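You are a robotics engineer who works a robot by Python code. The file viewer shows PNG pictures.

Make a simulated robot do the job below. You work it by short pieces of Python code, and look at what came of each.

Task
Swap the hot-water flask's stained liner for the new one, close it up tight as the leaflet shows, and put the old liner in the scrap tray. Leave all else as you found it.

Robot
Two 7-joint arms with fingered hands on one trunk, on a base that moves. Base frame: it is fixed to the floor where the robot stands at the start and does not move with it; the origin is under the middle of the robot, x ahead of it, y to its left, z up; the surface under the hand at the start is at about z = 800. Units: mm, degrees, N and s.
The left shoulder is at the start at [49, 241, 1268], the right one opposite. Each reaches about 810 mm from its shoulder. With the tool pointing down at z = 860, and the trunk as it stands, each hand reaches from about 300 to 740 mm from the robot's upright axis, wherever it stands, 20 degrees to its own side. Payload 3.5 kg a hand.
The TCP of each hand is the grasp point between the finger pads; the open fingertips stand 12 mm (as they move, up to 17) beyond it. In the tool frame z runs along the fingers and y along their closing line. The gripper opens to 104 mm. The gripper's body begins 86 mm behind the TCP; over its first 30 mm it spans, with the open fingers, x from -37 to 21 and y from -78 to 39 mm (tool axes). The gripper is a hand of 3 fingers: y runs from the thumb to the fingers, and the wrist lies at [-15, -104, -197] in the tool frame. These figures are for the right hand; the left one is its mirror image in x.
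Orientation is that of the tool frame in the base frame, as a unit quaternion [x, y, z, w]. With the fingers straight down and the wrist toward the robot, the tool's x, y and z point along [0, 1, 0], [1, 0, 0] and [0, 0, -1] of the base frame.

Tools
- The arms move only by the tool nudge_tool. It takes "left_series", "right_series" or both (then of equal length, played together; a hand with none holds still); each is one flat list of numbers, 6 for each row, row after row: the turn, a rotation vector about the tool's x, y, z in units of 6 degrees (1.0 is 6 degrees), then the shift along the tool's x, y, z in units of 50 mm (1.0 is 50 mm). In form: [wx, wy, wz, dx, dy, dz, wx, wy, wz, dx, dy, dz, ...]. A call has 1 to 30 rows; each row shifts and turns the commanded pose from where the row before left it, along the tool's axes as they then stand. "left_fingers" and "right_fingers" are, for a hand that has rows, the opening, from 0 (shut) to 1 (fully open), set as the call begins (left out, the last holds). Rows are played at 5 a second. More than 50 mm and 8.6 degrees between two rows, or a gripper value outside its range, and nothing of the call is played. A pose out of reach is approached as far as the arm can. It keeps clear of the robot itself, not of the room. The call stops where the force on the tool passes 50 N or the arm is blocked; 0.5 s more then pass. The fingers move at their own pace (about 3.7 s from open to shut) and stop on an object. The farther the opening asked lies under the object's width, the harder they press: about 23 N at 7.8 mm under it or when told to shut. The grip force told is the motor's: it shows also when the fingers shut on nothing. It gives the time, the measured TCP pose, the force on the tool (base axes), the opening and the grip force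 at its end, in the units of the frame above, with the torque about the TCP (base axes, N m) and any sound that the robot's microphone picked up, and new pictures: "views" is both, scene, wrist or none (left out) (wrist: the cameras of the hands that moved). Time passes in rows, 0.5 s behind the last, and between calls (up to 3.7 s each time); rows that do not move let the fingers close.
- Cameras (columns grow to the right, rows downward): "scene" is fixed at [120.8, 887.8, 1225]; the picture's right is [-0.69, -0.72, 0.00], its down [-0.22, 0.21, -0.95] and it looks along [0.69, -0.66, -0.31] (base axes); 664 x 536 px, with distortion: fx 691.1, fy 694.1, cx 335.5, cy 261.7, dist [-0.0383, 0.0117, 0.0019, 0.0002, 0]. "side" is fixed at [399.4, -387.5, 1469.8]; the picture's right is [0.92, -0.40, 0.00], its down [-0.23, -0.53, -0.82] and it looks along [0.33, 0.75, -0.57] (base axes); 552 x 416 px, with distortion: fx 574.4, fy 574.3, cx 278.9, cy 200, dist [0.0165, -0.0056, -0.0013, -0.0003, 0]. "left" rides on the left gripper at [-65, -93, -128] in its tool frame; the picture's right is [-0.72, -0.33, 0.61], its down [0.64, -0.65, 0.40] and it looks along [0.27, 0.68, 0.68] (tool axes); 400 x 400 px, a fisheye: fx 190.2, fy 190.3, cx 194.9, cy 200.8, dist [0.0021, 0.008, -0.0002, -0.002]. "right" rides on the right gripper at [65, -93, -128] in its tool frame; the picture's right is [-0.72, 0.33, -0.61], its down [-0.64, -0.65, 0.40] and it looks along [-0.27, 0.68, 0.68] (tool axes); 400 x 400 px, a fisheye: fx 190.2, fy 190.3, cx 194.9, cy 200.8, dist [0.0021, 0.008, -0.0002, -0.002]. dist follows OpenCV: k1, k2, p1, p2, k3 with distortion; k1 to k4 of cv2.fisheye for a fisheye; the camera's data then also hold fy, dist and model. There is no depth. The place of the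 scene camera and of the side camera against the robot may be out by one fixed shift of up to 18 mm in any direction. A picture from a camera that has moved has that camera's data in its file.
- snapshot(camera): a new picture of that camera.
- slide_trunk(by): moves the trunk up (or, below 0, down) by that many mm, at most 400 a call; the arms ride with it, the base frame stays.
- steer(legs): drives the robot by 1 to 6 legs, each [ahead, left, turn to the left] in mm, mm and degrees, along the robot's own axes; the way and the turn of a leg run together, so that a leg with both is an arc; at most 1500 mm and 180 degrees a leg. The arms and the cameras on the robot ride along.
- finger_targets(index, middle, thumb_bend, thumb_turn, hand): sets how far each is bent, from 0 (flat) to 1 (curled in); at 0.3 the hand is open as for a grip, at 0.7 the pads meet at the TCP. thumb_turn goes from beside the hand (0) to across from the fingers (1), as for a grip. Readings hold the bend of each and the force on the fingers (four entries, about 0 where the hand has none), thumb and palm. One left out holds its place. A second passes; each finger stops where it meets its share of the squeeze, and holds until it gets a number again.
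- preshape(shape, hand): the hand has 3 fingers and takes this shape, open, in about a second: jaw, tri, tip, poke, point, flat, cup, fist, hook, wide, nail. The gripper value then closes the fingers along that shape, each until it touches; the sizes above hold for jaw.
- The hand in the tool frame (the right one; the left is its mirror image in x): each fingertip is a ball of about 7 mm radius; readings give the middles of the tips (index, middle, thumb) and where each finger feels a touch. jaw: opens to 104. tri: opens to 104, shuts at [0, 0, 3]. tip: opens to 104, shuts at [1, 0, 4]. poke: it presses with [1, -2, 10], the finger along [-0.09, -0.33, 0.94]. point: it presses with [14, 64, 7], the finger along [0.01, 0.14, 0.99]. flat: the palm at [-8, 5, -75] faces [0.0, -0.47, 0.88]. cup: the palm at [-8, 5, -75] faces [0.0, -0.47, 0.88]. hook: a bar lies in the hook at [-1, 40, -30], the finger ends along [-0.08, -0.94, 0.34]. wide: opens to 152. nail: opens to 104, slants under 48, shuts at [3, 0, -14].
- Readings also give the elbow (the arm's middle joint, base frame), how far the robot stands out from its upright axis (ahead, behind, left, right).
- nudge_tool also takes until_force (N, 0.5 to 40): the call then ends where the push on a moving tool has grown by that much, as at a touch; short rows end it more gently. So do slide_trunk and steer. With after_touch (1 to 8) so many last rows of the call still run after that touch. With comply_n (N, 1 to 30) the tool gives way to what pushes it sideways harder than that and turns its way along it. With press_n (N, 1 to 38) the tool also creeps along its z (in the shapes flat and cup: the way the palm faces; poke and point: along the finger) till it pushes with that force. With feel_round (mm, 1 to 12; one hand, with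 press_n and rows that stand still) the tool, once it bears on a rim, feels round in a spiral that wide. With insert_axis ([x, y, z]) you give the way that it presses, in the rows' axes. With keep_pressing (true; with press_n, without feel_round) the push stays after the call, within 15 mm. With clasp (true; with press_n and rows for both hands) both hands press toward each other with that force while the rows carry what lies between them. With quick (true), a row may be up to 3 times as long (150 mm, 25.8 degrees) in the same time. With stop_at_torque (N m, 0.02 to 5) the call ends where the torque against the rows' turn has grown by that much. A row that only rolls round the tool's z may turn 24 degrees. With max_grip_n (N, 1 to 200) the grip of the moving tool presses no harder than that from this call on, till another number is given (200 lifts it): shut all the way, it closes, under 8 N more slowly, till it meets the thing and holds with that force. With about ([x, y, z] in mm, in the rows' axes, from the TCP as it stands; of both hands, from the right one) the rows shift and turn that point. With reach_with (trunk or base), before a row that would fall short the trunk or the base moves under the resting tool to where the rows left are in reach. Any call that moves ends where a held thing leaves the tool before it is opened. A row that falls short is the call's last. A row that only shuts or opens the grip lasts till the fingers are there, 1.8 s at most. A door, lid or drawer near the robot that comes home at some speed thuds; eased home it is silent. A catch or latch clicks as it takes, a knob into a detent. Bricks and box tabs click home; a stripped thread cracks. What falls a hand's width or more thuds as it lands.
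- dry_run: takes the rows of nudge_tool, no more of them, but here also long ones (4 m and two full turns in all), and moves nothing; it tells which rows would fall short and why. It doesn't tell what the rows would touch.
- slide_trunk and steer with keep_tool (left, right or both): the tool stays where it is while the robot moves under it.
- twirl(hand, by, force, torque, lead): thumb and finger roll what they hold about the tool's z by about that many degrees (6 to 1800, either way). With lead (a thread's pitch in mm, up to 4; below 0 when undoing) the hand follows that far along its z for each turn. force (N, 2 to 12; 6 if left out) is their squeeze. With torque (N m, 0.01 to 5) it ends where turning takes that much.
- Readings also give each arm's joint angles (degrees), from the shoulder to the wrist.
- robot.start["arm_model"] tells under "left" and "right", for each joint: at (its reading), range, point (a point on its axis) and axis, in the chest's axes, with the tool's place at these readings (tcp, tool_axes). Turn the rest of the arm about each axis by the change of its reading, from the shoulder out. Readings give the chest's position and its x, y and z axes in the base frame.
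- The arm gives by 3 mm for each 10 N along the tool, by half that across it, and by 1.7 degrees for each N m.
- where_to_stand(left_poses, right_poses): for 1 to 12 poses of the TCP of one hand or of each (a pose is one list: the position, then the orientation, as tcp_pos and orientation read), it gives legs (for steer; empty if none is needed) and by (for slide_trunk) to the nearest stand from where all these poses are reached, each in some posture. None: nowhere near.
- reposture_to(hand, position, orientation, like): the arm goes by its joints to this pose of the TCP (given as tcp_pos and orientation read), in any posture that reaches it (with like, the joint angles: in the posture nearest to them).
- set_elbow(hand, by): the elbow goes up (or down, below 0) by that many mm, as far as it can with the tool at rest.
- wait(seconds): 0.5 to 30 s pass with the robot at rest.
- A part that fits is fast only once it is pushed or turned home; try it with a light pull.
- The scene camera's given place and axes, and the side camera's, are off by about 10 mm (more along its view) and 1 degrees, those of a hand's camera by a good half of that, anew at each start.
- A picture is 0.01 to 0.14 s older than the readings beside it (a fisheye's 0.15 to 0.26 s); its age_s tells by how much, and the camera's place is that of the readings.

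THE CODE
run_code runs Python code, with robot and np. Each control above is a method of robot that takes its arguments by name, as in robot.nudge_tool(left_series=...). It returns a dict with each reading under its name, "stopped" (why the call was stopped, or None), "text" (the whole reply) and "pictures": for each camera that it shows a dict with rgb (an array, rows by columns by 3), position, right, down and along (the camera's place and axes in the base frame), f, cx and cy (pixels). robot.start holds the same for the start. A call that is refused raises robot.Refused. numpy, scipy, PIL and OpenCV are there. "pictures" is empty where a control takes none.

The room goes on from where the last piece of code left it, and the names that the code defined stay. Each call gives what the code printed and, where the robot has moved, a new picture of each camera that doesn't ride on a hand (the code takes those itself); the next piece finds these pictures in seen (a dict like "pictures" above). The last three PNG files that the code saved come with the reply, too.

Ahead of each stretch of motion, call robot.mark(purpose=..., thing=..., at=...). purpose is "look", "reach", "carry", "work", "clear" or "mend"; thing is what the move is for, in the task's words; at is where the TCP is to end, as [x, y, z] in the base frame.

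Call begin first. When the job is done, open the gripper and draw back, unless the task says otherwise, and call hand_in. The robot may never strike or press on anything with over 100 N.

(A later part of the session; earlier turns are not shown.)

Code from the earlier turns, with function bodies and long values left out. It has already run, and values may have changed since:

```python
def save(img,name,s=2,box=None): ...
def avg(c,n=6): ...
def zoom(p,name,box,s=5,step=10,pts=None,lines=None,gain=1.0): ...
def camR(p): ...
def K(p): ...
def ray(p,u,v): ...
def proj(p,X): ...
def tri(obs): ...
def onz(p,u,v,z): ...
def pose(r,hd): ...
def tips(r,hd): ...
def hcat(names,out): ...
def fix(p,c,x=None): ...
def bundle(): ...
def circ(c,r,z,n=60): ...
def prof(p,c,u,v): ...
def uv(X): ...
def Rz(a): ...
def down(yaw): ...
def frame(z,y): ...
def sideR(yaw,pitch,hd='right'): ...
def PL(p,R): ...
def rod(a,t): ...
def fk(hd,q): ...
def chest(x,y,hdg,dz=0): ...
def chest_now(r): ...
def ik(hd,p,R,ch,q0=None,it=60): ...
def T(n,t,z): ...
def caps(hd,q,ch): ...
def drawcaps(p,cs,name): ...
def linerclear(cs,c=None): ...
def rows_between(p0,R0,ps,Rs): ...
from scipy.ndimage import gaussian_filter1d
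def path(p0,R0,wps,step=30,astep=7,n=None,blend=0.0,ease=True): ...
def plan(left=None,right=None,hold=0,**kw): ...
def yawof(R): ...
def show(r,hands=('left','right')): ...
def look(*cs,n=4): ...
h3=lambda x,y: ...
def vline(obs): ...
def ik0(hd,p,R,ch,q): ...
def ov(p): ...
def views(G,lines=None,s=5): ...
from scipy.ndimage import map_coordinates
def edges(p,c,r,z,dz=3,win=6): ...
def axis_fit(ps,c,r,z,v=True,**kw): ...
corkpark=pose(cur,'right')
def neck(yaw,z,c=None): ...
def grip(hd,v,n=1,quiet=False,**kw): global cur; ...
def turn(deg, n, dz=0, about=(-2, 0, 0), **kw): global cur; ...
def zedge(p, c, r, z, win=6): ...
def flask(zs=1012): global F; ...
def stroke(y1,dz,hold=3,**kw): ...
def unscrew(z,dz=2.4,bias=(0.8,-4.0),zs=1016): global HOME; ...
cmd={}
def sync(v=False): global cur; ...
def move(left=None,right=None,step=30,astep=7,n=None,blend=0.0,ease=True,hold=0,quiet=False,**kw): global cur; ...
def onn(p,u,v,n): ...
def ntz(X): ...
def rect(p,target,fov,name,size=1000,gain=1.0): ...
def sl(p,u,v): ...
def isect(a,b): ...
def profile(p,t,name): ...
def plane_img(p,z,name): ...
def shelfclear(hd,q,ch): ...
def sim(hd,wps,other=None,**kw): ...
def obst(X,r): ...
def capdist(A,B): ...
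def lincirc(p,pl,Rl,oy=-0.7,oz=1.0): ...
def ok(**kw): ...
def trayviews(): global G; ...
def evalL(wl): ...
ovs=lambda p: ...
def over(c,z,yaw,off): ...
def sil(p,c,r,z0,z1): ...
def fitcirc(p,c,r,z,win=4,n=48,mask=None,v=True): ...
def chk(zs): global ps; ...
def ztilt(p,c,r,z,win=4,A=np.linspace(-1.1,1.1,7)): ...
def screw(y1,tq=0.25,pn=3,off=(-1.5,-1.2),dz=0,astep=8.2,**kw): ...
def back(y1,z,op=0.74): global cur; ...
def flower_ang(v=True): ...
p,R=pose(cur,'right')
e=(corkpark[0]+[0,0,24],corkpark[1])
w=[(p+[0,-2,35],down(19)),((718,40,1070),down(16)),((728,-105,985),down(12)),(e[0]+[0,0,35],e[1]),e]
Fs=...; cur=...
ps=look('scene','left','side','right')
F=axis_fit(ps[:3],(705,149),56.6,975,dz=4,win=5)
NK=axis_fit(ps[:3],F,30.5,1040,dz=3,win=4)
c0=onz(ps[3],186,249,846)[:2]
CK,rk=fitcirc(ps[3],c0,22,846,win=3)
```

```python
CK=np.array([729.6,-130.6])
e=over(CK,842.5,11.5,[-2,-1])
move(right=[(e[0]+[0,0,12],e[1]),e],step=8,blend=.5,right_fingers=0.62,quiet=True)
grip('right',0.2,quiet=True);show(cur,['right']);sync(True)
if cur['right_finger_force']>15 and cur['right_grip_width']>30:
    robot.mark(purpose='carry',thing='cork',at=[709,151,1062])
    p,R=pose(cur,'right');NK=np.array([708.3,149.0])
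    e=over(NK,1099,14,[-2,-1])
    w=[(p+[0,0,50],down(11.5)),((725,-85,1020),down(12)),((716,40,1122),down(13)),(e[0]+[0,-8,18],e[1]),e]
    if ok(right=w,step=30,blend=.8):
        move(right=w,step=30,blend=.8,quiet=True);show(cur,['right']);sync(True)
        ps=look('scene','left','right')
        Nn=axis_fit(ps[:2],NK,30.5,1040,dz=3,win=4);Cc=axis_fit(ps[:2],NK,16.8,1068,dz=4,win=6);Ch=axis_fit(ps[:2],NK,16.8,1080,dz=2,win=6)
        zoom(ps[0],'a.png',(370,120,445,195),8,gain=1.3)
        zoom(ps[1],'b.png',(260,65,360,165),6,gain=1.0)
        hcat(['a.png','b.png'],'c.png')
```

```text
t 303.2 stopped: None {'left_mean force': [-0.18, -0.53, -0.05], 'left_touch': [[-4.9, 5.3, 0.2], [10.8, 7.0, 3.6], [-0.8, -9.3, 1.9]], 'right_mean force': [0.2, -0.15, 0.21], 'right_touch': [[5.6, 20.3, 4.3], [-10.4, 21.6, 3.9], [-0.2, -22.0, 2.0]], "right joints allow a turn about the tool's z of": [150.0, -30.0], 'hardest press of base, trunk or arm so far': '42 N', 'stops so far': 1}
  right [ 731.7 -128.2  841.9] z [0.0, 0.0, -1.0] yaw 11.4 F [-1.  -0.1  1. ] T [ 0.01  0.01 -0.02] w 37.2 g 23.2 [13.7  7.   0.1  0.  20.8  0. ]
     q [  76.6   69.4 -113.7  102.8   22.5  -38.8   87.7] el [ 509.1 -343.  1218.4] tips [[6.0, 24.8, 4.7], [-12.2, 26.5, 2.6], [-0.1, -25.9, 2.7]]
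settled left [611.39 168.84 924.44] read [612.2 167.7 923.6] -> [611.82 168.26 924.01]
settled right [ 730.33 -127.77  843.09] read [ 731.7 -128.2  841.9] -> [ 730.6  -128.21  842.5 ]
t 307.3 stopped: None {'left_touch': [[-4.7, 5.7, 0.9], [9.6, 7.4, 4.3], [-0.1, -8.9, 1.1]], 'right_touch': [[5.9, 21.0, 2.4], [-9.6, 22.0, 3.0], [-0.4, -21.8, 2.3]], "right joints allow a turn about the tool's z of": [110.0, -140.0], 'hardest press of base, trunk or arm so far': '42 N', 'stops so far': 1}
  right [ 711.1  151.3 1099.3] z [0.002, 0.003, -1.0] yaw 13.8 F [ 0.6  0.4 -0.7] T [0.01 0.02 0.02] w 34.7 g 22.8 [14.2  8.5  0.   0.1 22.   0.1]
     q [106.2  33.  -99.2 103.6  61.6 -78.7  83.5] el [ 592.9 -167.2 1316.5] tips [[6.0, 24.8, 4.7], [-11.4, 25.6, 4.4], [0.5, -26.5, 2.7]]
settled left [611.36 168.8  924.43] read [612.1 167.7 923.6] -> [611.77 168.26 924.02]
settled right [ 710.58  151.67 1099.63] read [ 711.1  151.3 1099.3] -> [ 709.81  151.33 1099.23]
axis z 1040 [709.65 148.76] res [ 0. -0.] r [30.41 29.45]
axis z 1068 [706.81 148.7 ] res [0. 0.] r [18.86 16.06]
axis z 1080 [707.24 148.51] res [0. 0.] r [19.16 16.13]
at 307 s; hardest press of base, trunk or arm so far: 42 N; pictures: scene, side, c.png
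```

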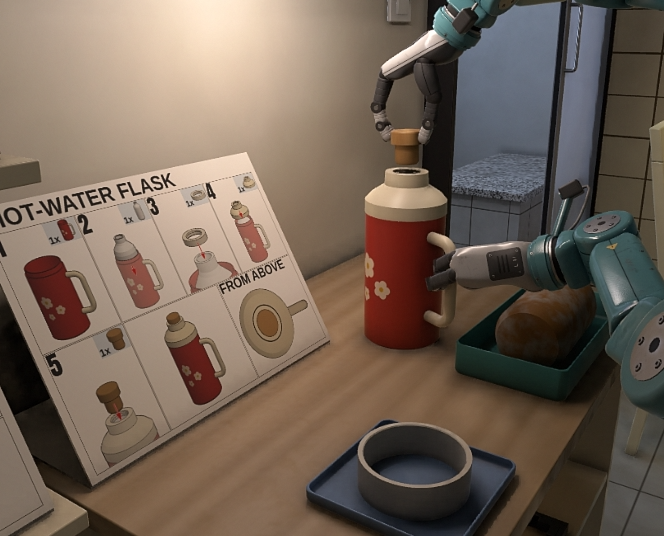

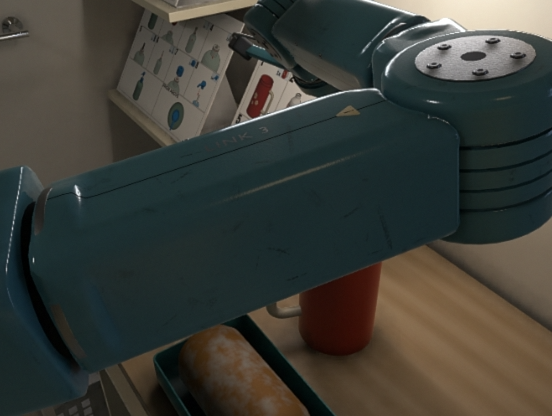

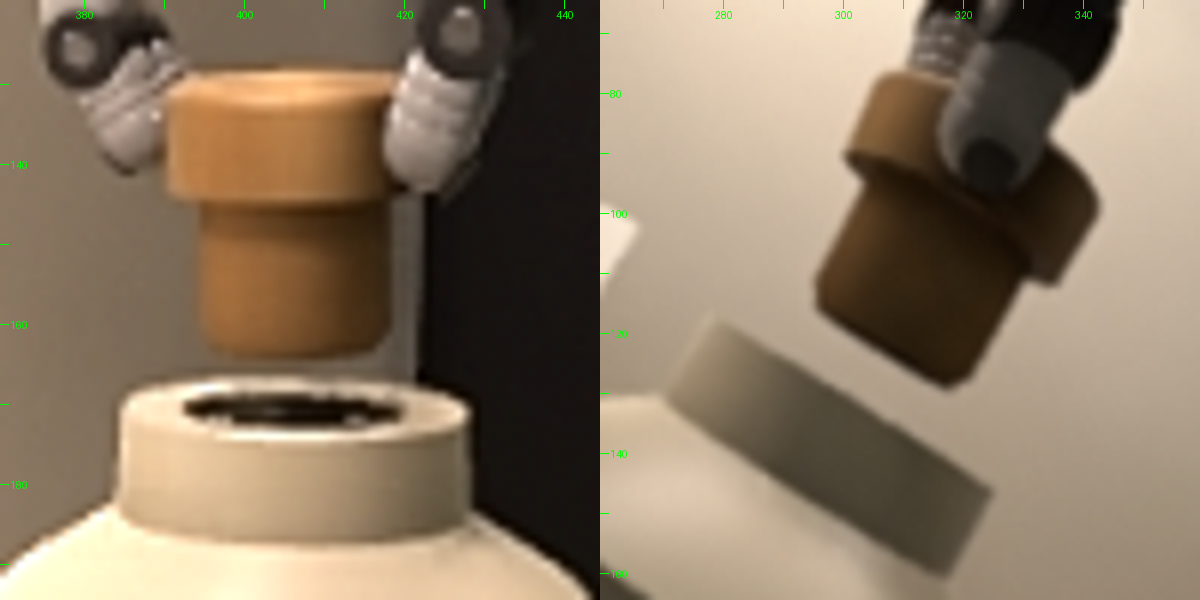

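```python
robot.mark(purpose='work',thing='cork',at=[710,151,1061])
cur=robot.nudge_tool(right_series=[0,0,0,-0.3/50,0,4/50]+[0,0,0,0,0,4/50]*11,until_force=14);cmd.pop('right',None);show(cur);sync(True)
def corkchk():
    global ps
    ps=look('scene','left','right')
    zoom(ps[0],'a.png',(370,130,445,205),8,gain=1.3)
    zoom(ps[1],'b.png',(255,80,355,180),6,gain=1.2)
    hcat(['a.png','b.png'],'c.png')
corkchk()
```

```text
t 310.4 stopped: stopped in row 12 (right hand): the force on the tool changed by as much as was asked; the commanded pose now lies on the row's line, as far along as the tool got {'left_touch': [[-4.4, 6.4, 0.9], [11.1, 7.2, 4.5], [0.8, -8.9, 1.3]], 'right_touch': [[5.6, 20.3, 2.7], [-9.1, 21.3, 3.7], [-1.0, -23.3, 3.0]], "right joints allow a turn about the tool's z of": [110.0, -140.0], 'hardest press of base, trunk or arm so far': '42 N', 'stops so far': 1, 'stopped in row 12 (right hand)': "the force on the tool changed by as much as was asked; the commanded pose now lies on the row's line, as far along as the tool got"}
  left [612.1 167.7 923.5] z [0.788, -0.393, -0.473] yaw 63.3 F [-0.4  0.3  0.3] T [ 0.01  0.01 -0.01] w 12.5 g 5.3 [1.9 2.9 0.  0.  4.4 0.1]
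     q [ 29.4   8.6 -74.5  98.8 -38.1 -72.2 146.4] el [226.5 375.5 995.3] tips [[-6.2, 10.8, 3.7], [11.0, 11.4, 3.8], [-1.0, -14.1, 3.5]]
  right [ 710.5  151.5 1058.9] z [0.006, -0.002, -1.0] yaw 13.6 F [0.5 1.1 2.2] T [ 0.04 -0.07 -0.03] w 35.2 g 22.4 [15.   8.3  0.   0.  21.9  0. ]
     q [ 102.9   32.5 -102.2  103.8   57.1  -76.1   86.7] el [ 599.1 -164.7 1298.6] tips [[6.3, 24.0, 2.9], [-10.8, 25.1, 3.7], [-0.7, -28.2, 3.0]]
settled left [611.37 168.9  924.38] read [612.1 167.7 923.5] -> [611.75 168.28 923.98]
settled right [ 710.87  151.5  1061.29] read [ 710.5  151.5 1058.9] -> [ 710.68  151.5  1060.09]
at 310 s; hardest press of base, trunk or arm so far: 42 N; pictures: scene, side, c.png
```

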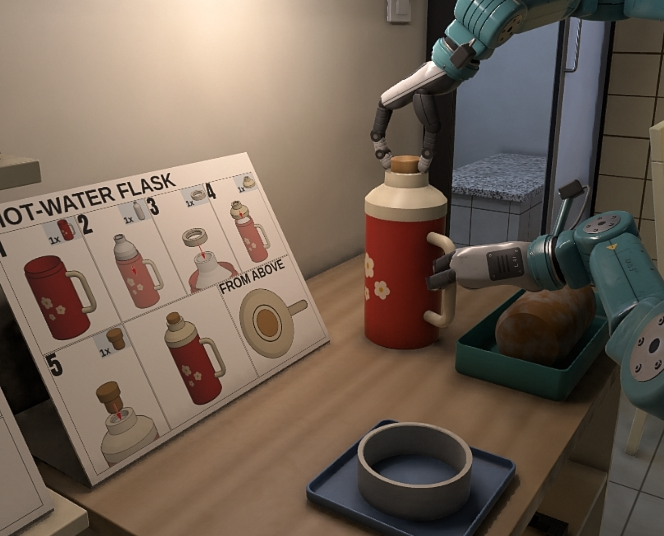

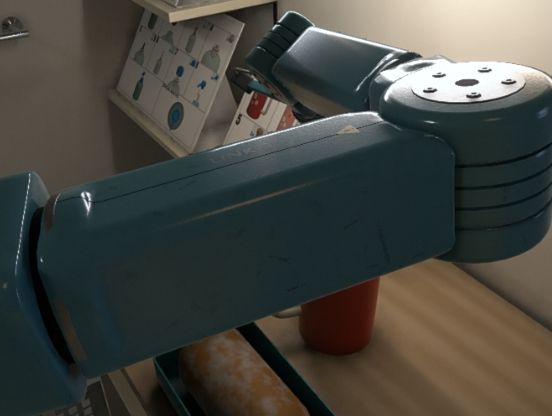

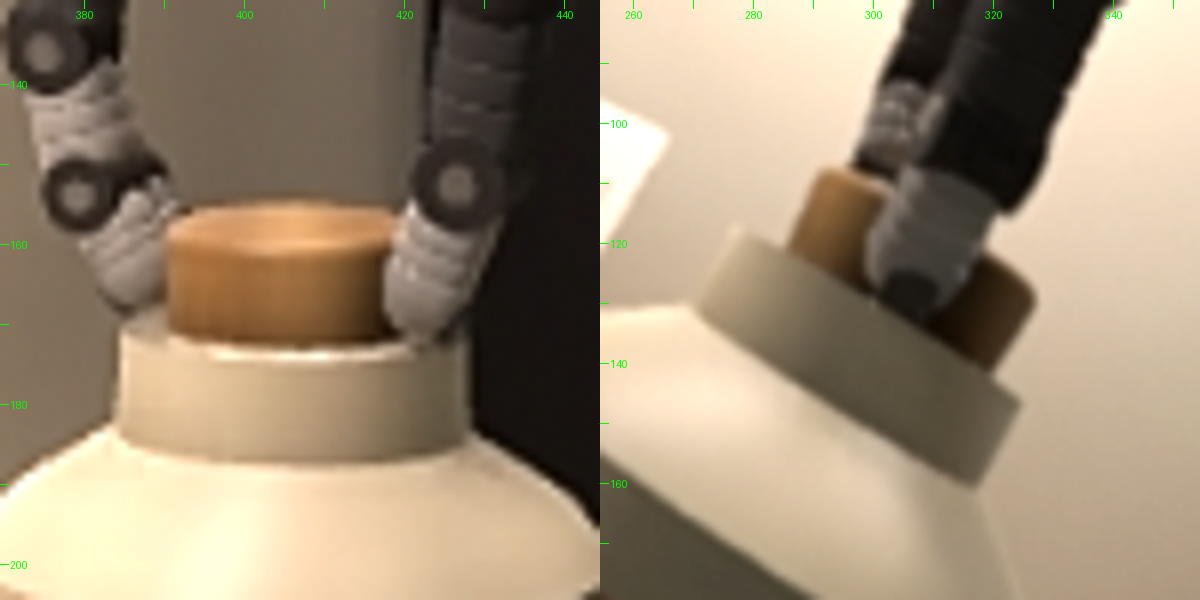

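```python
def corkz():
    p=look('scene',n=8)[0];pl=look('left',n=6)[0]
    return dict(head_bottom=zedge(p,Nn,22,1051.5,3),neck_top=zedge(p,Nn,30.5,1051,2.5),skirt=zedge(p,Nn,57.7,991,3)),p,pl
a0=corkz();print(a0[0])
cur=robot.nudge_tool(right_series=[0,0,0,0,0,-0.8/50]*4+[0.0]*12,until_force=6);cmd.pop('right',None);show(cur);sync(True)
a1=corkz();print(a1[0])
zoom(a0[2],'a.png',(265,95,340,170),6,gain=1.2);zoom(a1[2],'b.png',(265,95,340,170),6,gain=1.2);zoom(a1[1],'d.png',(378,140,434,196),8,gain=1.3)
hcat(['a.png','b.png','d.png'],'c.png')
```

```text
{'head_bottom': np.float64(1049.08), 'neck_top': np.float64(1050.17), 'skirt': np.float64(990.41)}
t 312.1 stopped: None {'left_mean force': [-0.62, 0.28, 0.05], 'left_touch': [[-4.6, 7.0, 1.3], [10.7, 7.6, 4.2], [0.3, -9.2, 0.9]], 'right_mean force': [0.37, -0.31, -0.37], 'right_touch': [[4.9, 19.8, 2.0], [-8.2, 21.1, 3.6], [-0.7, -23.1, 2.8]], "right joints allow a turn about the tool's z of": [110.0, -140.0], 'hardest press of base, trunk or arm so far': '42 N', 'stops so far': 1}
  left [612.3 167.8 923.4] z [0.788, -0.393, -0.473] yaw 63.3 F [0.  1.1 0. ] T [0.02 0.   0.  ] w 11.7 g 5.0 [1.9 3.4 0.1 0.  4.6 0. ]
     q [ 29.4   8.6 -74.5  98.8 -38.  -72.2 146.4] el [226.5 375.5 995.3] tips [[-6.0, 10.9, 2.8], [10.6, 12.3, 3.7], [-1.0, -14.1, 3.5]]
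  right [ 710.7  150.9 1062. ] z [0.006, -0.002, -1.0] yaw 13.6 F [ 0.1 -1.  -1.4] T [ 0.04  0.01 -0.01] w 35.7 g 22.8 [14.8  8.1  0.1  0.1 21.9  0.1]
     q [ 103.1   32.7 -101.9  104.    57.5  -76.4   86.4] el [ 595.3 -163.  1300.9] tips [[6.3, 24.0, 2.9], [-10.8, 25.1, 3.7], [-0.7, -28.2, 3.0]]
settled left [611.55 168.91 924.32] read [612.3 167.8 923.4] -> [611.84 168.32 923.92]
settled right [ 710.    150.98 1063.28] read [ 710.7  150.9 1062. ] -> [ 710.35  150.94 1062.64]
{'head_bottom': np.float64(1048.96), 'neck_top': np.float64(1050.2), 'skirt': np.float64(990.47)}
at 312 s; hardest press of base, trunk or arm so far: 42 N; pictures: scene, side, c.png
```

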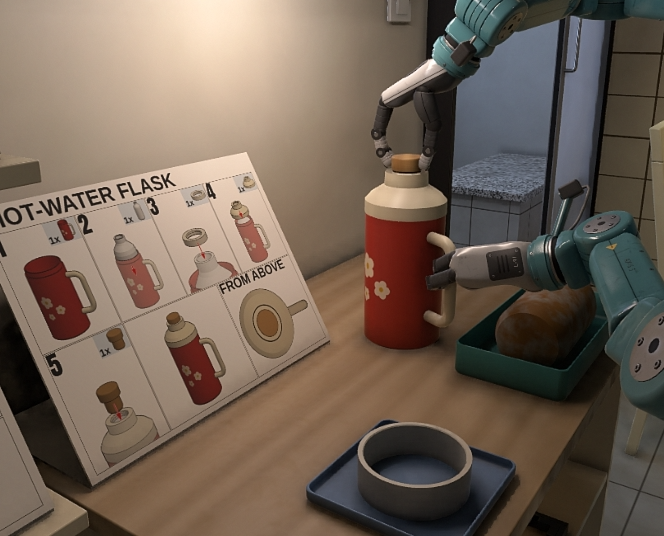

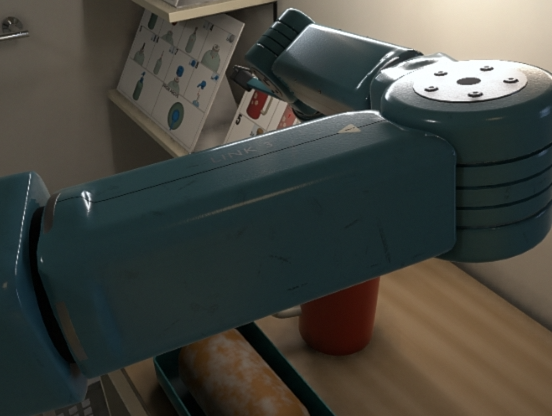

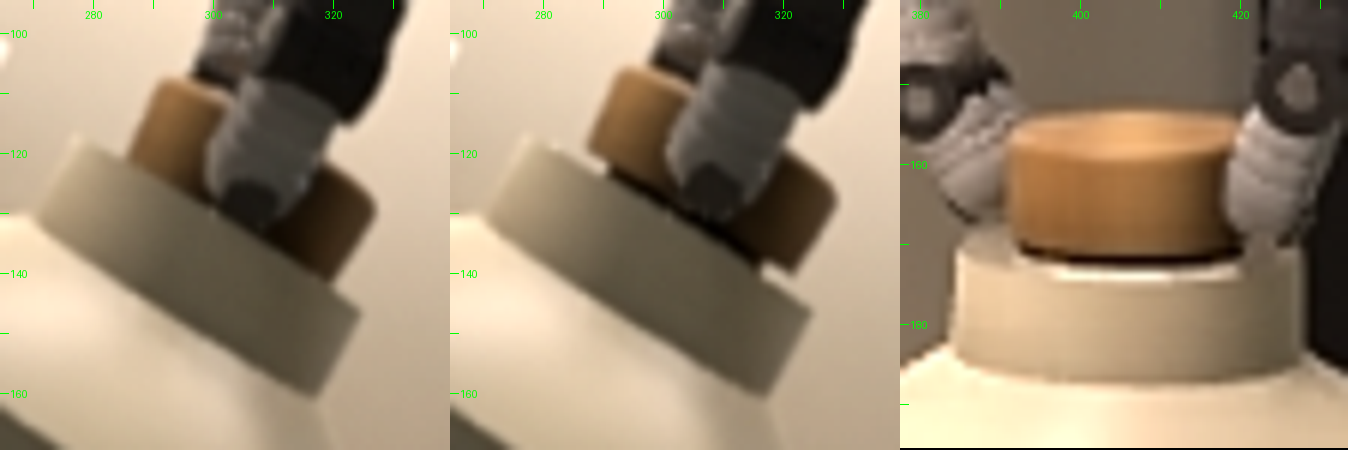

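```python
S0=robot.start['pictures']
p0=fix(S0['scene'],'scene');s0=fix(S0['side'],'side')
O=np.array([848.4,171])
def prof(p,c,r,z0,z1):
    o=p['position'];a0=np.arctan2(o[1]-c[1],o[0]-c[0]);s=np.arange(z0,z1,.2);acc=0
    for a in a0+np.linspace(-.4,.4,15):
        u=proj(p,np.c_[np.full(len(s),c[0]+r*np.cos(a)),np.full(len(s),c[1]+r*np.sin(a)),s])
        acc=acc+np.array([map_coordinates(p['rgb'][...,k].astype(float),[u[:,1],u[:,0]],order=1) for k in range(3)])/15
    g=np.linalg.norm(gaussian_filter1d(acc,3,axis=1,order=1,mode='nearest'),axis=0)
    from scipy.signal import find_peaks
    i,_=find_peaks(g,height=2);return [(round(float(s[k]),1),round(float(g[k]),1)) for k in i]
print('start ',prof(p0,O,22,1035,1090))
print('pushed',prof(a0[1],Nn,22,1035,1090))
print('pulled',prof(a1[1],Nn,22,1035,1090))
u=proj(p0,np.array([[848.4,171,1050]]))[0].astype(int);zoom(p0,'a.png',(u[0]-28,u[1]-28,u[0]+28,u[1]+28),8,gain=1.3)
u=proj(s0,np.array([[848.4,171,1050]]))[0].astype(int);zoom(s0,'b.png',(u[0]-28,u[1]-28,u[0]+28,u[1]+28),8,gain=1.3)
zoom(a0[1],'d.png',(378,143,434,199),8,gain=1.3)
hcat(['a.png','b.png','d.png'],'c.png')
```

```text
start  [(1049.0, 13.0), (1065.2, 9.0), (1073.8, 8.6)]
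pushed [(1046.2, 7.2), (1048.2, 16.8), (1064.8, 6.5), (1072.8, 7.9)]
pulled [(1046.2, 7.6), (1048.4, 22.1), (1051.0, 9.5), (1067.2, 6.4), (1075.2, 8.9)]
at 312 s; hardest press of base, trunk or arm so far: 42 N; pictures: c.png
```

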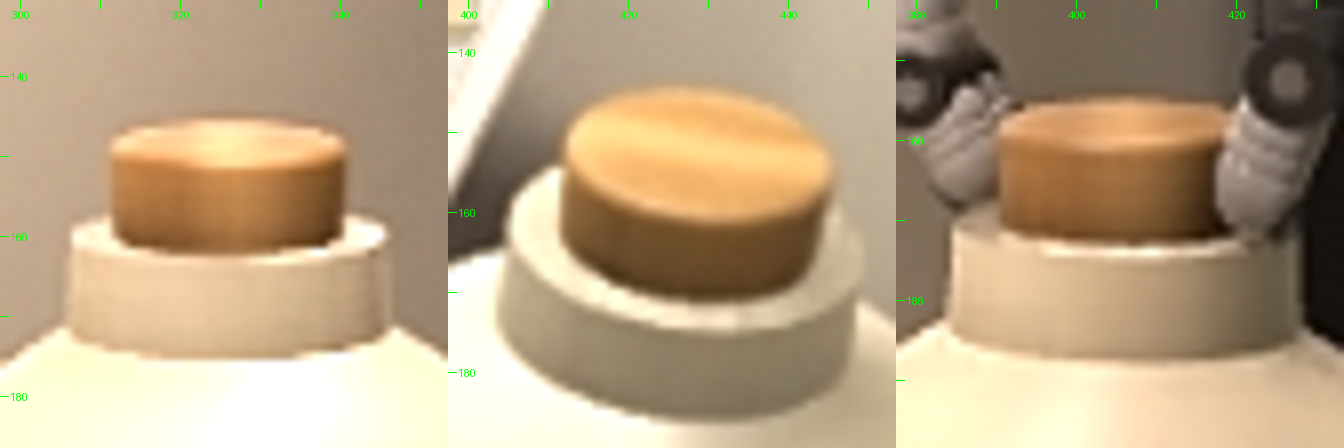

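```python
import linecache
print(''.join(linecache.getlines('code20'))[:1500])
for nm in ('corkgrip','corkout'):
    print(nm);show(globals()[nm])
```

```text
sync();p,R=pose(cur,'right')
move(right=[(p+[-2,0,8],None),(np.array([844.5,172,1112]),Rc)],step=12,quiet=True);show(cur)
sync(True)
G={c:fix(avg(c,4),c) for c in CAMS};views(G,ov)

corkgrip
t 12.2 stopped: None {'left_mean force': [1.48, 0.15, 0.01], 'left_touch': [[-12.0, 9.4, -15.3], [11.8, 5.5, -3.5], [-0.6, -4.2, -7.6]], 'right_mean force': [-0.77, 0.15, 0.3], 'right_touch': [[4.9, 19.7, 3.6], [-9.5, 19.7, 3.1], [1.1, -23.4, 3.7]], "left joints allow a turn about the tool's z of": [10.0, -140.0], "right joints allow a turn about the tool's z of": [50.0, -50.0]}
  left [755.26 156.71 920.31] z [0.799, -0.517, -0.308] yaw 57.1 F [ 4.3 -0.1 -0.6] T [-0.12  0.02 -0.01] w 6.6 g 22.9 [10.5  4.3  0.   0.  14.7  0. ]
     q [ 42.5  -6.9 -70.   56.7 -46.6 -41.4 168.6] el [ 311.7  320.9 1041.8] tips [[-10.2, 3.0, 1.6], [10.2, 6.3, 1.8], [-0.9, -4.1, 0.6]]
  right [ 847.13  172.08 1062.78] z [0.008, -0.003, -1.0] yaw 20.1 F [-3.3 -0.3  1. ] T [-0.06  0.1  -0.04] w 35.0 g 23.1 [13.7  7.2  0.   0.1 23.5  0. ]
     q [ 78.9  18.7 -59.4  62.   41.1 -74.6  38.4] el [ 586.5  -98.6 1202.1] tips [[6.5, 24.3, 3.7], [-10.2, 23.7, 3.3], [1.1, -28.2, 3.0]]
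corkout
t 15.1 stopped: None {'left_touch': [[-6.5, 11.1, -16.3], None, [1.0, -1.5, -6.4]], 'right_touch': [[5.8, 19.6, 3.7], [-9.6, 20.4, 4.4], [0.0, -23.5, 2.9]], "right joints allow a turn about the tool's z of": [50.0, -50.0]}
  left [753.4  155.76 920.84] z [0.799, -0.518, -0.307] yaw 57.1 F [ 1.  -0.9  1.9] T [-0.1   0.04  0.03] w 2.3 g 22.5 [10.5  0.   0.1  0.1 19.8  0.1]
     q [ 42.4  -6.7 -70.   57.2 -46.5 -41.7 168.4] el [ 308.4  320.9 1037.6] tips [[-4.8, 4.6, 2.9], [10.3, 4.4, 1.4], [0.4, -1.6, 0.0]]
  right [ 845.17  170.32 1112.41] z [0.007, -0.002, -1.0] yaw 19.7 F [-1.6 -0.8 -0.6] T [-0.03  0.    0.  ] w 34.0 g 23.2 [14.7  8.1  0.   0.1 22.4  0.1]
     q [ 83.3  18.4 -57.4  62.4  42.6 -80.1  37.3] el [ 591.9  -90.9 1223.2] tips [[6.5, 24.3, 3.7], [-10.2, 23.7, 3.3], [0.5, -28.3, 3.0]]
at 312 s; hardest press of base, trunk or arm so far: 42 N; pictures: none, as the robot has not moved
```

```python
robot.mark(purpose='work',thing='cork',at=[710,151,1062])
grip('right',0.48,quiet=True);print(cur['right_grip_width'],cur['right_finger_force'])
a2=corkz();print('released',prof(a2[1],Nn,22,1035,1090))
cur=robot.nudge_tool(right_series=[0,0,0,0,0,-0.8/50]+[0.0]*12,right_fingers=0.2);cmd.pop('right',None);show(cur,['right'])
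cur=robot.nudge_tool(right_series=sum([[0,0,0,0,0,-d/50] for d in (4,8,9,8,4)],[]));show(cur,['right'])
ps=look('scene','left');print([np.round(edges(p,Nn,16.3,1062,dz=3,win=2.5)[1:],2) for p in ps])
corkchk()
```

```text
49.9 0.0
released [(1046.2, 8.5), (1048.4, 17.9), (1064.4, 7.7), (1072.6, 8.7)]
t 315.0 stopped: None {'left_mean force': [0.41, -0.58, -0.39], 'left_touch': [[-5.0, 6.5, -0.1], [10.7, 7.2, 4.1], [-0.4, -8.6, 0.7]], 'right_mean force': [-0.18, -0.15, -0.22], 'right_touch': [[5.3, 21.5, 4.1], [-9.7, 21.7, 3.4], [0.1, -21.8, 3.2]], "right joints allow a turn about the tool's z of": [110.0, -140.0], 'hardest press of base, trunk or arm so far': '42 N', 'stops so far': 1}
  right [ 708.8  151.2 1062.9] z [0.003, -0.002, -1.0] yaw 13.7 F [-0.5  0.8  0.2] T [-0.03  0.02  0.  ] w 35.2 g 23.0 [13.5  8.1  0.   0.  22.   0. ]
     q [ 103.1   32.6 -101.9  103.8   57.5  -76.4   86.3] el [ 597.1 -164.9 1299.9] tips [[5.4, 25.5, 3.7], [-11.8, 25.5, 3.7], [0.4, -27.3, 3.0]]
t 316.3 stopped: None {'left_touch': [[-5.7, 5.6, 1.1], [11.0, 6.6, 4.7], [-0.3, -9.0, 0.9]], 'right_touch': [[5.3, 21.4, 3.9], [-9.4, 22.3, 4.4], [0.5, -22.3, 3.0]], "right joints allow a turn about the tool's z of": [110.0, -140.0], 'hardest press of base, trunk or arm so far': '42 N', 'stops so far': 1}
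  right [ 710.6  151.9 1096.3] z [0.005, -0.004, -1.0] yaw 13.7 F [-0.7  0.4  0. ] T [0.01 0.   0.  ] w 34.7 g 23.0 [13.4  8.4  0.   0.  21.9  0.1]
     q [106.   32.8 -99.2 103.6  61.4 -79.   83.7] el [ 596.  -165.1 1315.3] tips [[5.4, 25.5, 3.7], [-11.8, 25.5, 3.7], [0.4, -27.3, 3.0]]
[array([ 0.24, 16.54]), array([-0.87, 16.2 ])]
at 316 s; hardest press of base, trunk or arm so far: 42 N; pictures: scene, side, c.png
```

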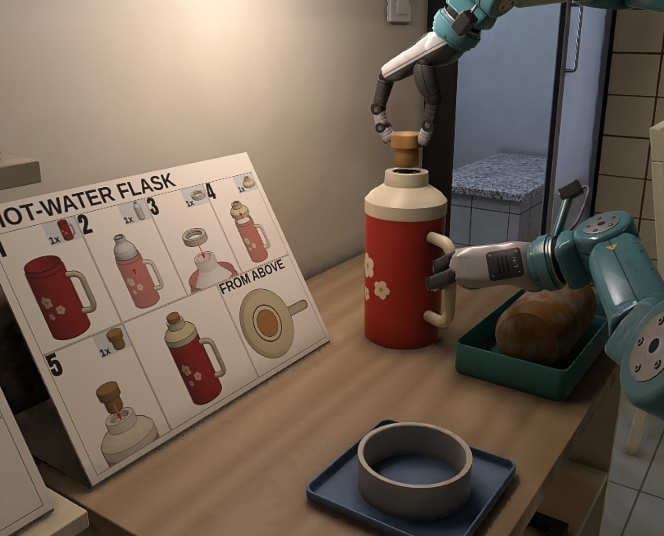

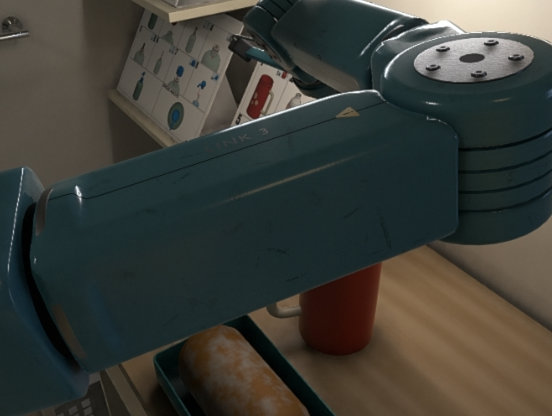

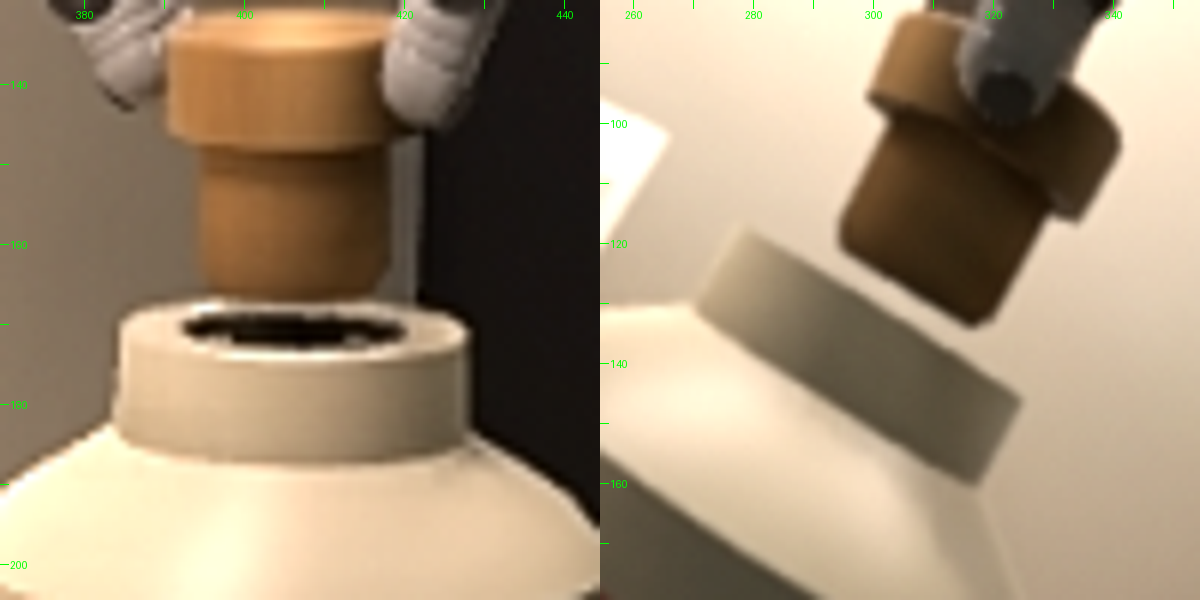

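```python
cur=robot.nudge_tool(right_series=[0,0,0,0.5/50,0,4/50]+[0,0,0,0,0,4.5/50]*8,until_force=5,after_touch=None) if False else robot.nudge_tool(right_series=[0,0,0,0.5/50,0,4/50]+[0,0,0,0,0,4.5/50]*8,until_force=5)
show(cur,['right'])
if pose(cur,'right')[0][2]<1066:
    cur=robot.nudge_tool(right_series=[0.0]*6*6,press_n=20);show(cur,['right']);print(cur['text'][-300:])
cmd.pop('right',None);sync(True)
a3=corkz();print('pressed',prof(a3[1],Nn,22,1035,1090))
corkchk()
```

```text
t 318.9 stopped: stopped in row 9 (right hand): the force on the tool changed by as much as was asked; the commanded pose now lies on the row's line, as far along as the tool got {'left_touch': [[-4.8, 6.0, 0.7], [10.8, 7.2, 3.9], [0.3, -7.7, 1.5]], 'right_touch': [[4.9, 21.6, 4.7], [-10.0, 21.9, 4.2], [-0.5, -22.2, 3.3]], "right joints allow a turn about the tool's z of": [110.0, -140.0], 'hardest press of base, trunk or arm so far': '42 N', 'stops so far': 1, 'stopped in row 9 (right hand)': "the force on the tool changed by as much as was asked; the commanded pose now lies on the row's line, as far along as the tool got"}
  right [ 708.9  152.5 1062.2] z [0.006, 0.001, -1.0] yaw 13.6 F [-0.1  0.3  1.6] T [ 0.02 -0.04  0.02] w 34.6 g 23.2 [13.4  9.5  0.1  0.1 23.   0. ]
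     q [ 102.5   32.6 -101.4  104.1   56.8  -76.7   86.6] el [ 593.6 -164.7 1294.6] tips [[5.4, 25.5, 3.7], [-11.8, 25.5, 3.7], [0.4, -27.3, 3.0]]
t 320.6 stopped: None {'left_mean force': [1.99, -0.1, -0.14], 'left_touch': [[-5.0, 5.7, 0.9], [11.4, 8.2, 4.7], [-0.2, -8.2, -0.1]], 'right_mean force': [-1.95, -0.66, 15.32], 'right_touch': [[5.8, 20.1, 3.4], [-10.3, 21.7, 3.3], [-0.2, -24.3, 3.6]], "right joints allow a turn about the tool's z of": [110.0, -140.0], 'hardest press of base, trunk or arm so far': '42 N', 'stops so far': 1}
  right [ 710.8  153.9 1060.4] z [0.008, 0.004, -1.0] yaw 13.6 F [-1.7 -1.6 19.3] T [-0.02  0.17  0.01] w 34.5 g 23.1 [14.1 11.   0.1  0.  29.9  0. ]
     q [ 101.8   32.5 -101.2  103.6   56.3  -76.5   86.4] el [ 595.5 -161.  1290.9] tips [[6.8, 23.3, 3.8], [-11.3, 26.1, 4.3], [-1.3, -27.2, 3.1]]
 up): [-363.0, 391.0]
robot x, y, heading: [158.9, 62.4, 22.4]
stands out: [605.0, 240.0, 315.0, 443.0]
chest position: [184.0, 76.3, 1268.7]
chest axes: [[0.9212, 0.3806, -0.0815], [-0.3818, 0.9242, -0.0002], [0.0753, 0.0313, 0.9967]]
hardest press of base, trunk or arm so far: 42 N
stops so far: 1
settled left [611.21 168.71 924.52] read [611.9 167.5 923.6] -> [611.7  168.21 923.99]
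settled right [ 710.77  153.87 1059.94] read [ 710.8  153.9 1060.4] -> [ 710.79  153.89 1060.17]
pressed [(1045.8, 6.7), (1048.2, 17.8), (1064.4, 7.7), (1072.6, 8.5)]
at 321 s; hardest press of base, trunk or arm so far: 42 N; pictures: scene, side, c.png
```

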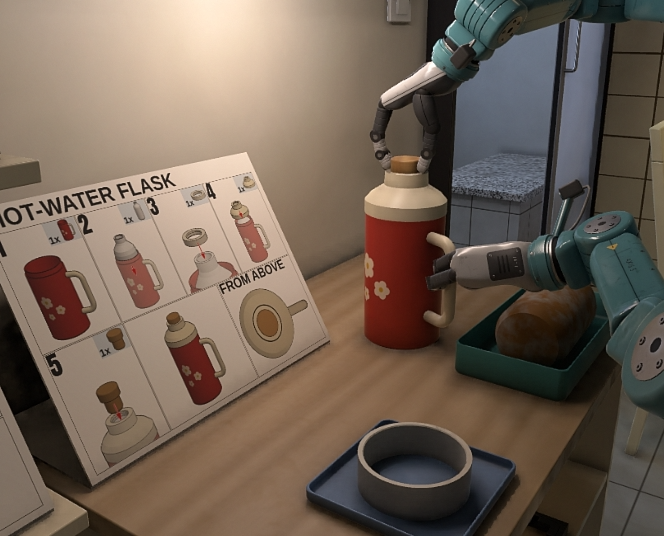

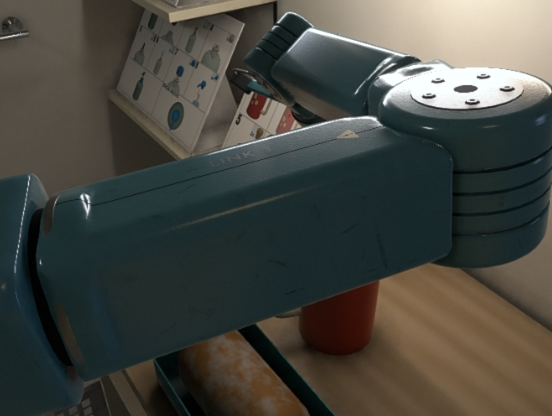

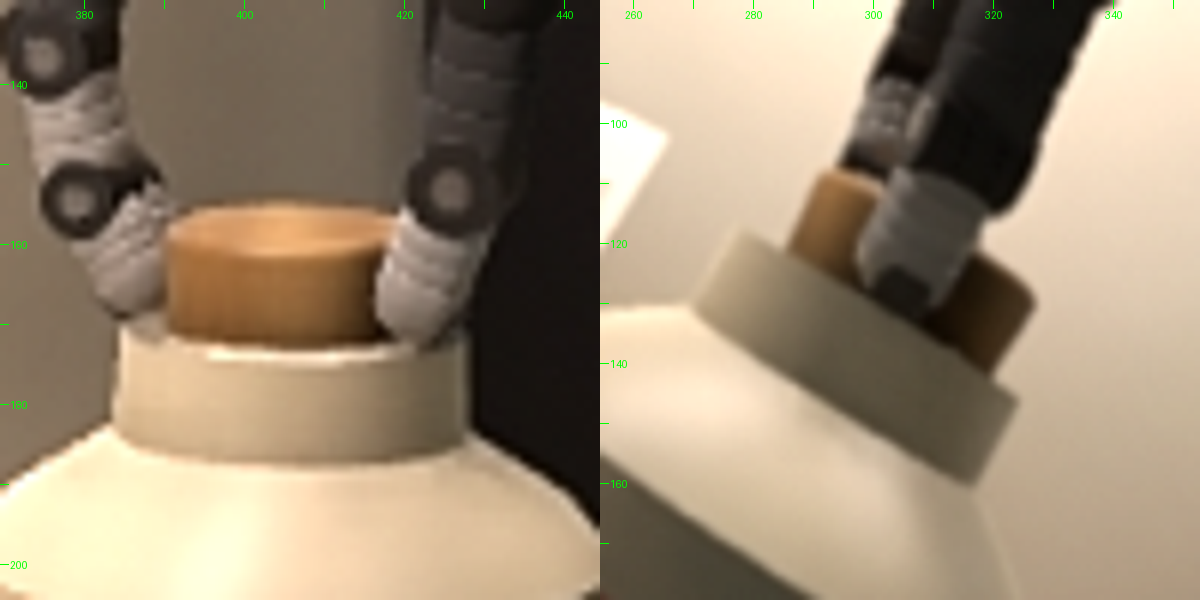

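```python
cur=robot.nudge_tool(right_series=[0,0,0,0,0,-2/50]*3+[0,0,0,0,0,-0.6/50]*2+[0.0]*12);show(cur,['right'])
a4=corkz();print(prof(a4[1],Nn,22,1035,1090))
```

```text
t 322.3 stopped: None {'left_mean force': [1.18, -0.49, 0.0], 'left_touch': [[-3.9, 5.5, 0.8], [9.7, 6.6, 3.4], [0.2, -8.2, 1.3]], 'right_mean force': [0.17, 0.4, 7.35], 'right_touch': [[4.8, 20.3, 4.3], [-9.7, 22.3, 3.9], [0.2, -21.6, 2.1]], "right joints allow a turn about the tool's z of": [110.0, -140.0], 'hardest press of base, trunk or arm so far': '42 N', 'stops so far': 1}
  right [ 711.1  153.8 1060.9] z [0.006, 0.001, -1.0] yaw 13.8 F [-1.4  0.   7.8] T [-0.02  0.04  0.05] w 34.6 g 22.4 [13.7  9.6  0.   0.  23.2  0.1]
     q [ 101.7   32.6 -100.8  103.7   56.4  -76.7   86.1] el [ 595.5 -162.9 1296.3] tips [[6.8, 23.3, 3.8], [-11.3, 26.1, 4.3], [-1.0, -26.9, 3.0]]
[(1046.2, 6.5), (1048.2, 16.9), (1064.4, 7.4), (1072.8, 8.3)]
at 322 s; hardest press of base, trunk or arm so far: 42 N; pictures: scene, side
```

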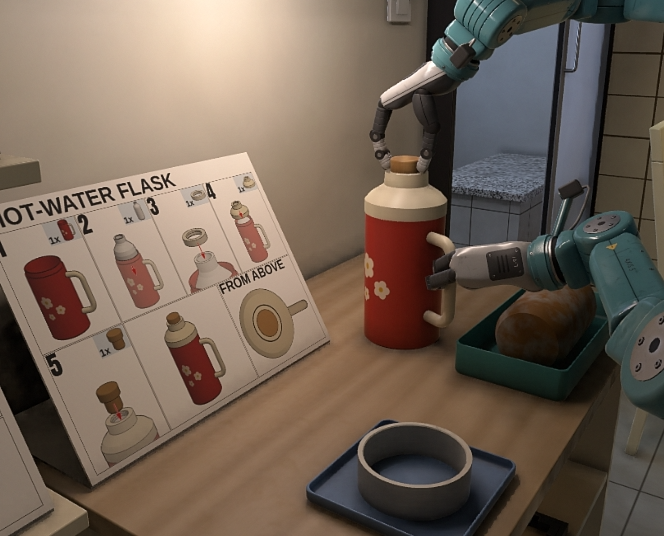

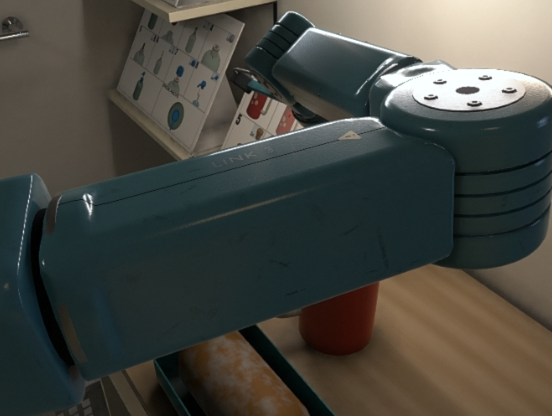

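```python
cur=robot.nudge_tool(right_series=[0,0,0,0,0,-1.5/50]*2+[0,0,0,0,0,-0.7/50]*3+[0.0]*18);show(cur,['right'])
a4=corkz();print(prof(a4[1],Nn,22,1035,1090))
```

```text
t 324.0 stopped: None {'left_mean force': [0.83, -0.59, -0.09], 'left_touch': [[-4.7, 5.7, 1.7], [11.0, 7.5, 4.4], [0.1, -8.4, 1.1]], 'right_mean force': [-1.19, 0.71, -0.39], 'right_touch': [[4.8, 19.8, 3.8], [-10.1, 22.3, 3.5], [-1.0, -21.5, 3.4]], "right joints allow a turn about the tool's z of": [110.0, -140.0], 'hardest press of base, trunk or arm so far': '42 N', 'stops so far': 1}
  right [ 711.   152.7 1060.7] z [0.002, -0.001, -1.0] yaw 13.8 F [-1.1  1.  -0.9] T [0.03 0.03 0.  ] w 34.7 g 16.1 [ 9.6  6.2  0.   0.  15.6  0. ]
     q [ 101.9   32.7 -100.6  103.7   56.9  -77.    85.9] el [ 597.4 -162.1 1295.2] tips [[6.7, 24.0, 3.7], [-11.6, 26.1, 4.4], [-1.0, -26.9, 3.0]]
[(1046.2, 7.9), (1048.2, 19.0), (1051.0, 2.9), (1065.8, 6.5), (1073.4, 8.0)]
at 324 s; hardest press of base, trunk or arm so far: 42 N; pictures: scene, side
```

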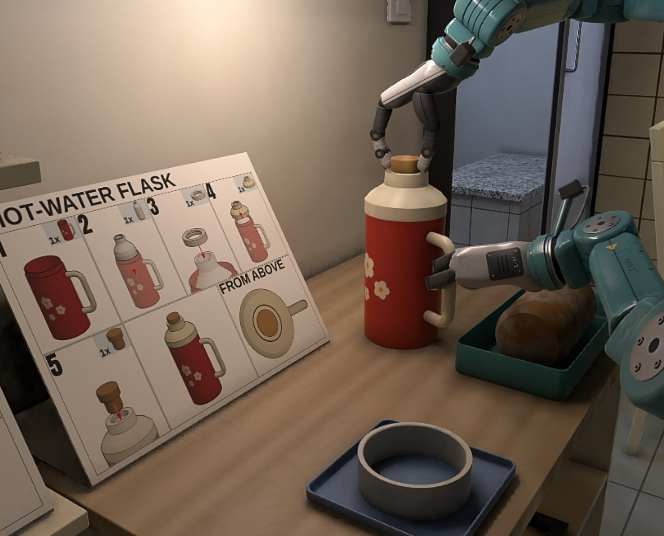

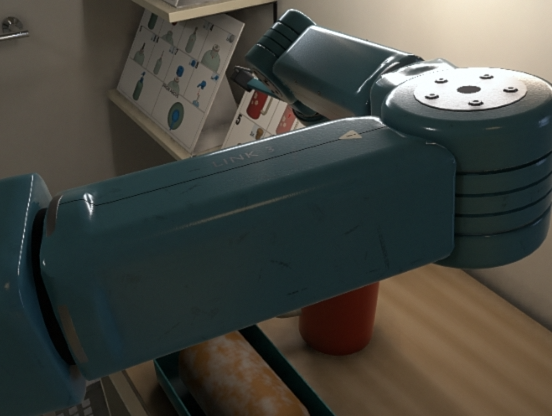

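```python
cur=robot.nudge_tool(right_series=[0,0,0,0,0,1.6/50]*2);cmd.pop('right',None);print(cur['right_ft_force'])
robot.mark(purpose='reach',thing='flask',at=[710,150,1044])
cur=robot.nudge_tool(right_series=[0,0,0,0,0,0]+[0,0,0,0,0,-1.6/50]*2+[0.0]*18,right_fingers=0.78);show(cur,['right']);sync(True)
ps=look('scene','left','right')
Nn=axis_fit(ps[:2],NK,30.5,1040,dz=3,win=4)
F=np.array([709.3,149.5])
print(prof(ps[0],Nn,22,1035,1090))
if cur['right_grip_width']>74:
    move(right=[over(F,1043.5,14,[-1.5,-0.5])],step=7,quiet=True)
    cur=robot.nudge_tool(right_series=[0.0]*6,left_series=[0.0]*6,right_fingers=0.3,left_fingers=0.36);show(cur);sync(True)
    corkchk()
```

```text
[-2.9, 0.8, 4.1]
t 327.6 stopped: None {'left_mean force': [0.1, -0.17, 0.54], 'left_touch': [[-3.4, 6.6, 1.3], [11.0, 7.7, 4.2], [-0.4, -8.1, 1.3]], 'right_mean force': [0.28, 0.05, -0.22], "right joints allow a turn about the tool's z of": [110.0, -140.0], 'hardest press of base, trunk or arm so far': '42 N', 'stops so far': 1}
  right [ 709.   153.1 1060.2] z [0.003, 0.0, -1.0] yaw 13.8 F [ 0.3 -0.2  0.5] T [0.01 0.01 0.  ] w 82.2 g 0.2 [0.  0.1 0.  0.  0.1 0.1]
     q [ 101.7   32.6 -100.5  103.7   56.7  -77.2   86. ] el [ 592.4 -164.8 1294.7] tips [[6.2, 48.0, 4.4], [-10.4, 48.1, 3.6], [-0.1, -49.2, 2.6]]
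settled left [611.7  168.92 924.28] read [612.4 167.8 923.4] -> [611.87 168.28 923.91]
settled right [ 710.29  153.04 1062.64] read [ 709.   153.1 1060.2] -> [ 709.64  153.07 1061.42]
axis z 1040 [709.62 149.09] res [-0. -0.] r [30.41 29.46]
[(1046.2, 6.0), (1048.4, 16.2), (1064.4, 7.6), (1072.8, 8.3)]
t 330.4 stopped: None {'left_mean force': [0.07, 0.11, 0.29], 'right_mean force': [0.29, 0.25, -0.11], 'right_touch': [[6.0, 29.6, 3.9], [-10.5, 28.2, 3.6], [0.3, -30.1, 2.3]], "left joints allow a turn about the tool's z of": [230.0, -60.0], "right joints allow a turn about the tool's z of": [120.0, -140.0], 'hardest press of base, trunk or arm so far': '42 N', 'stops so far': 1}
  left [612.3 167.8 923.4] z [0.787, -0.393, -0.475] yaw 63.2 F [0.  0.7 0.3] T [-0.01 -0.01  0.  ] w 53.0 g 0.1 [0.  0.1 0.  0.  0.  0.1]
     q [ 29.4   8.6 -74.5  98.8 -38.1 -72.1 146.5] el [226.5 375.5 995.3] tips [[-5.8, 34.6, 3.9], [10.4, 34.0, 3.5], [0.1, -35.4, 3.4]]
  right [ 708.4  150.6 1043.3] z [0.001, 0.002, -1.0] yaw 14.2 F [-0.2 -0.2 -0.5] T [-0.02  0.06  0.01] w 49.3 g 22.9 [14.6  8.4  0.   0.1 23.1  0. ]
     q [  99.7   33.  -101.3  104.    54.4  -75.8   86.5] el [ 597.2 -165.6 1285.5] tips [[5.6, 33.6, 3.8], [-11.4, 32.8, 4.1], [0.1, -35.0, 3.5]]
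settled left [611.59 169.01 924.32] read [612.3 167.8 923.4] -> [611.91 168.34 923.89]
settled right [ 709.29  149.47 1044.69] read [ 708.4  150.6 1043.3] -> [ 709.13  150.56 1043.75]
at 330 s; hardest press of base, trunk or arm so far: 42 N; pictures: scene, side, c.png
```

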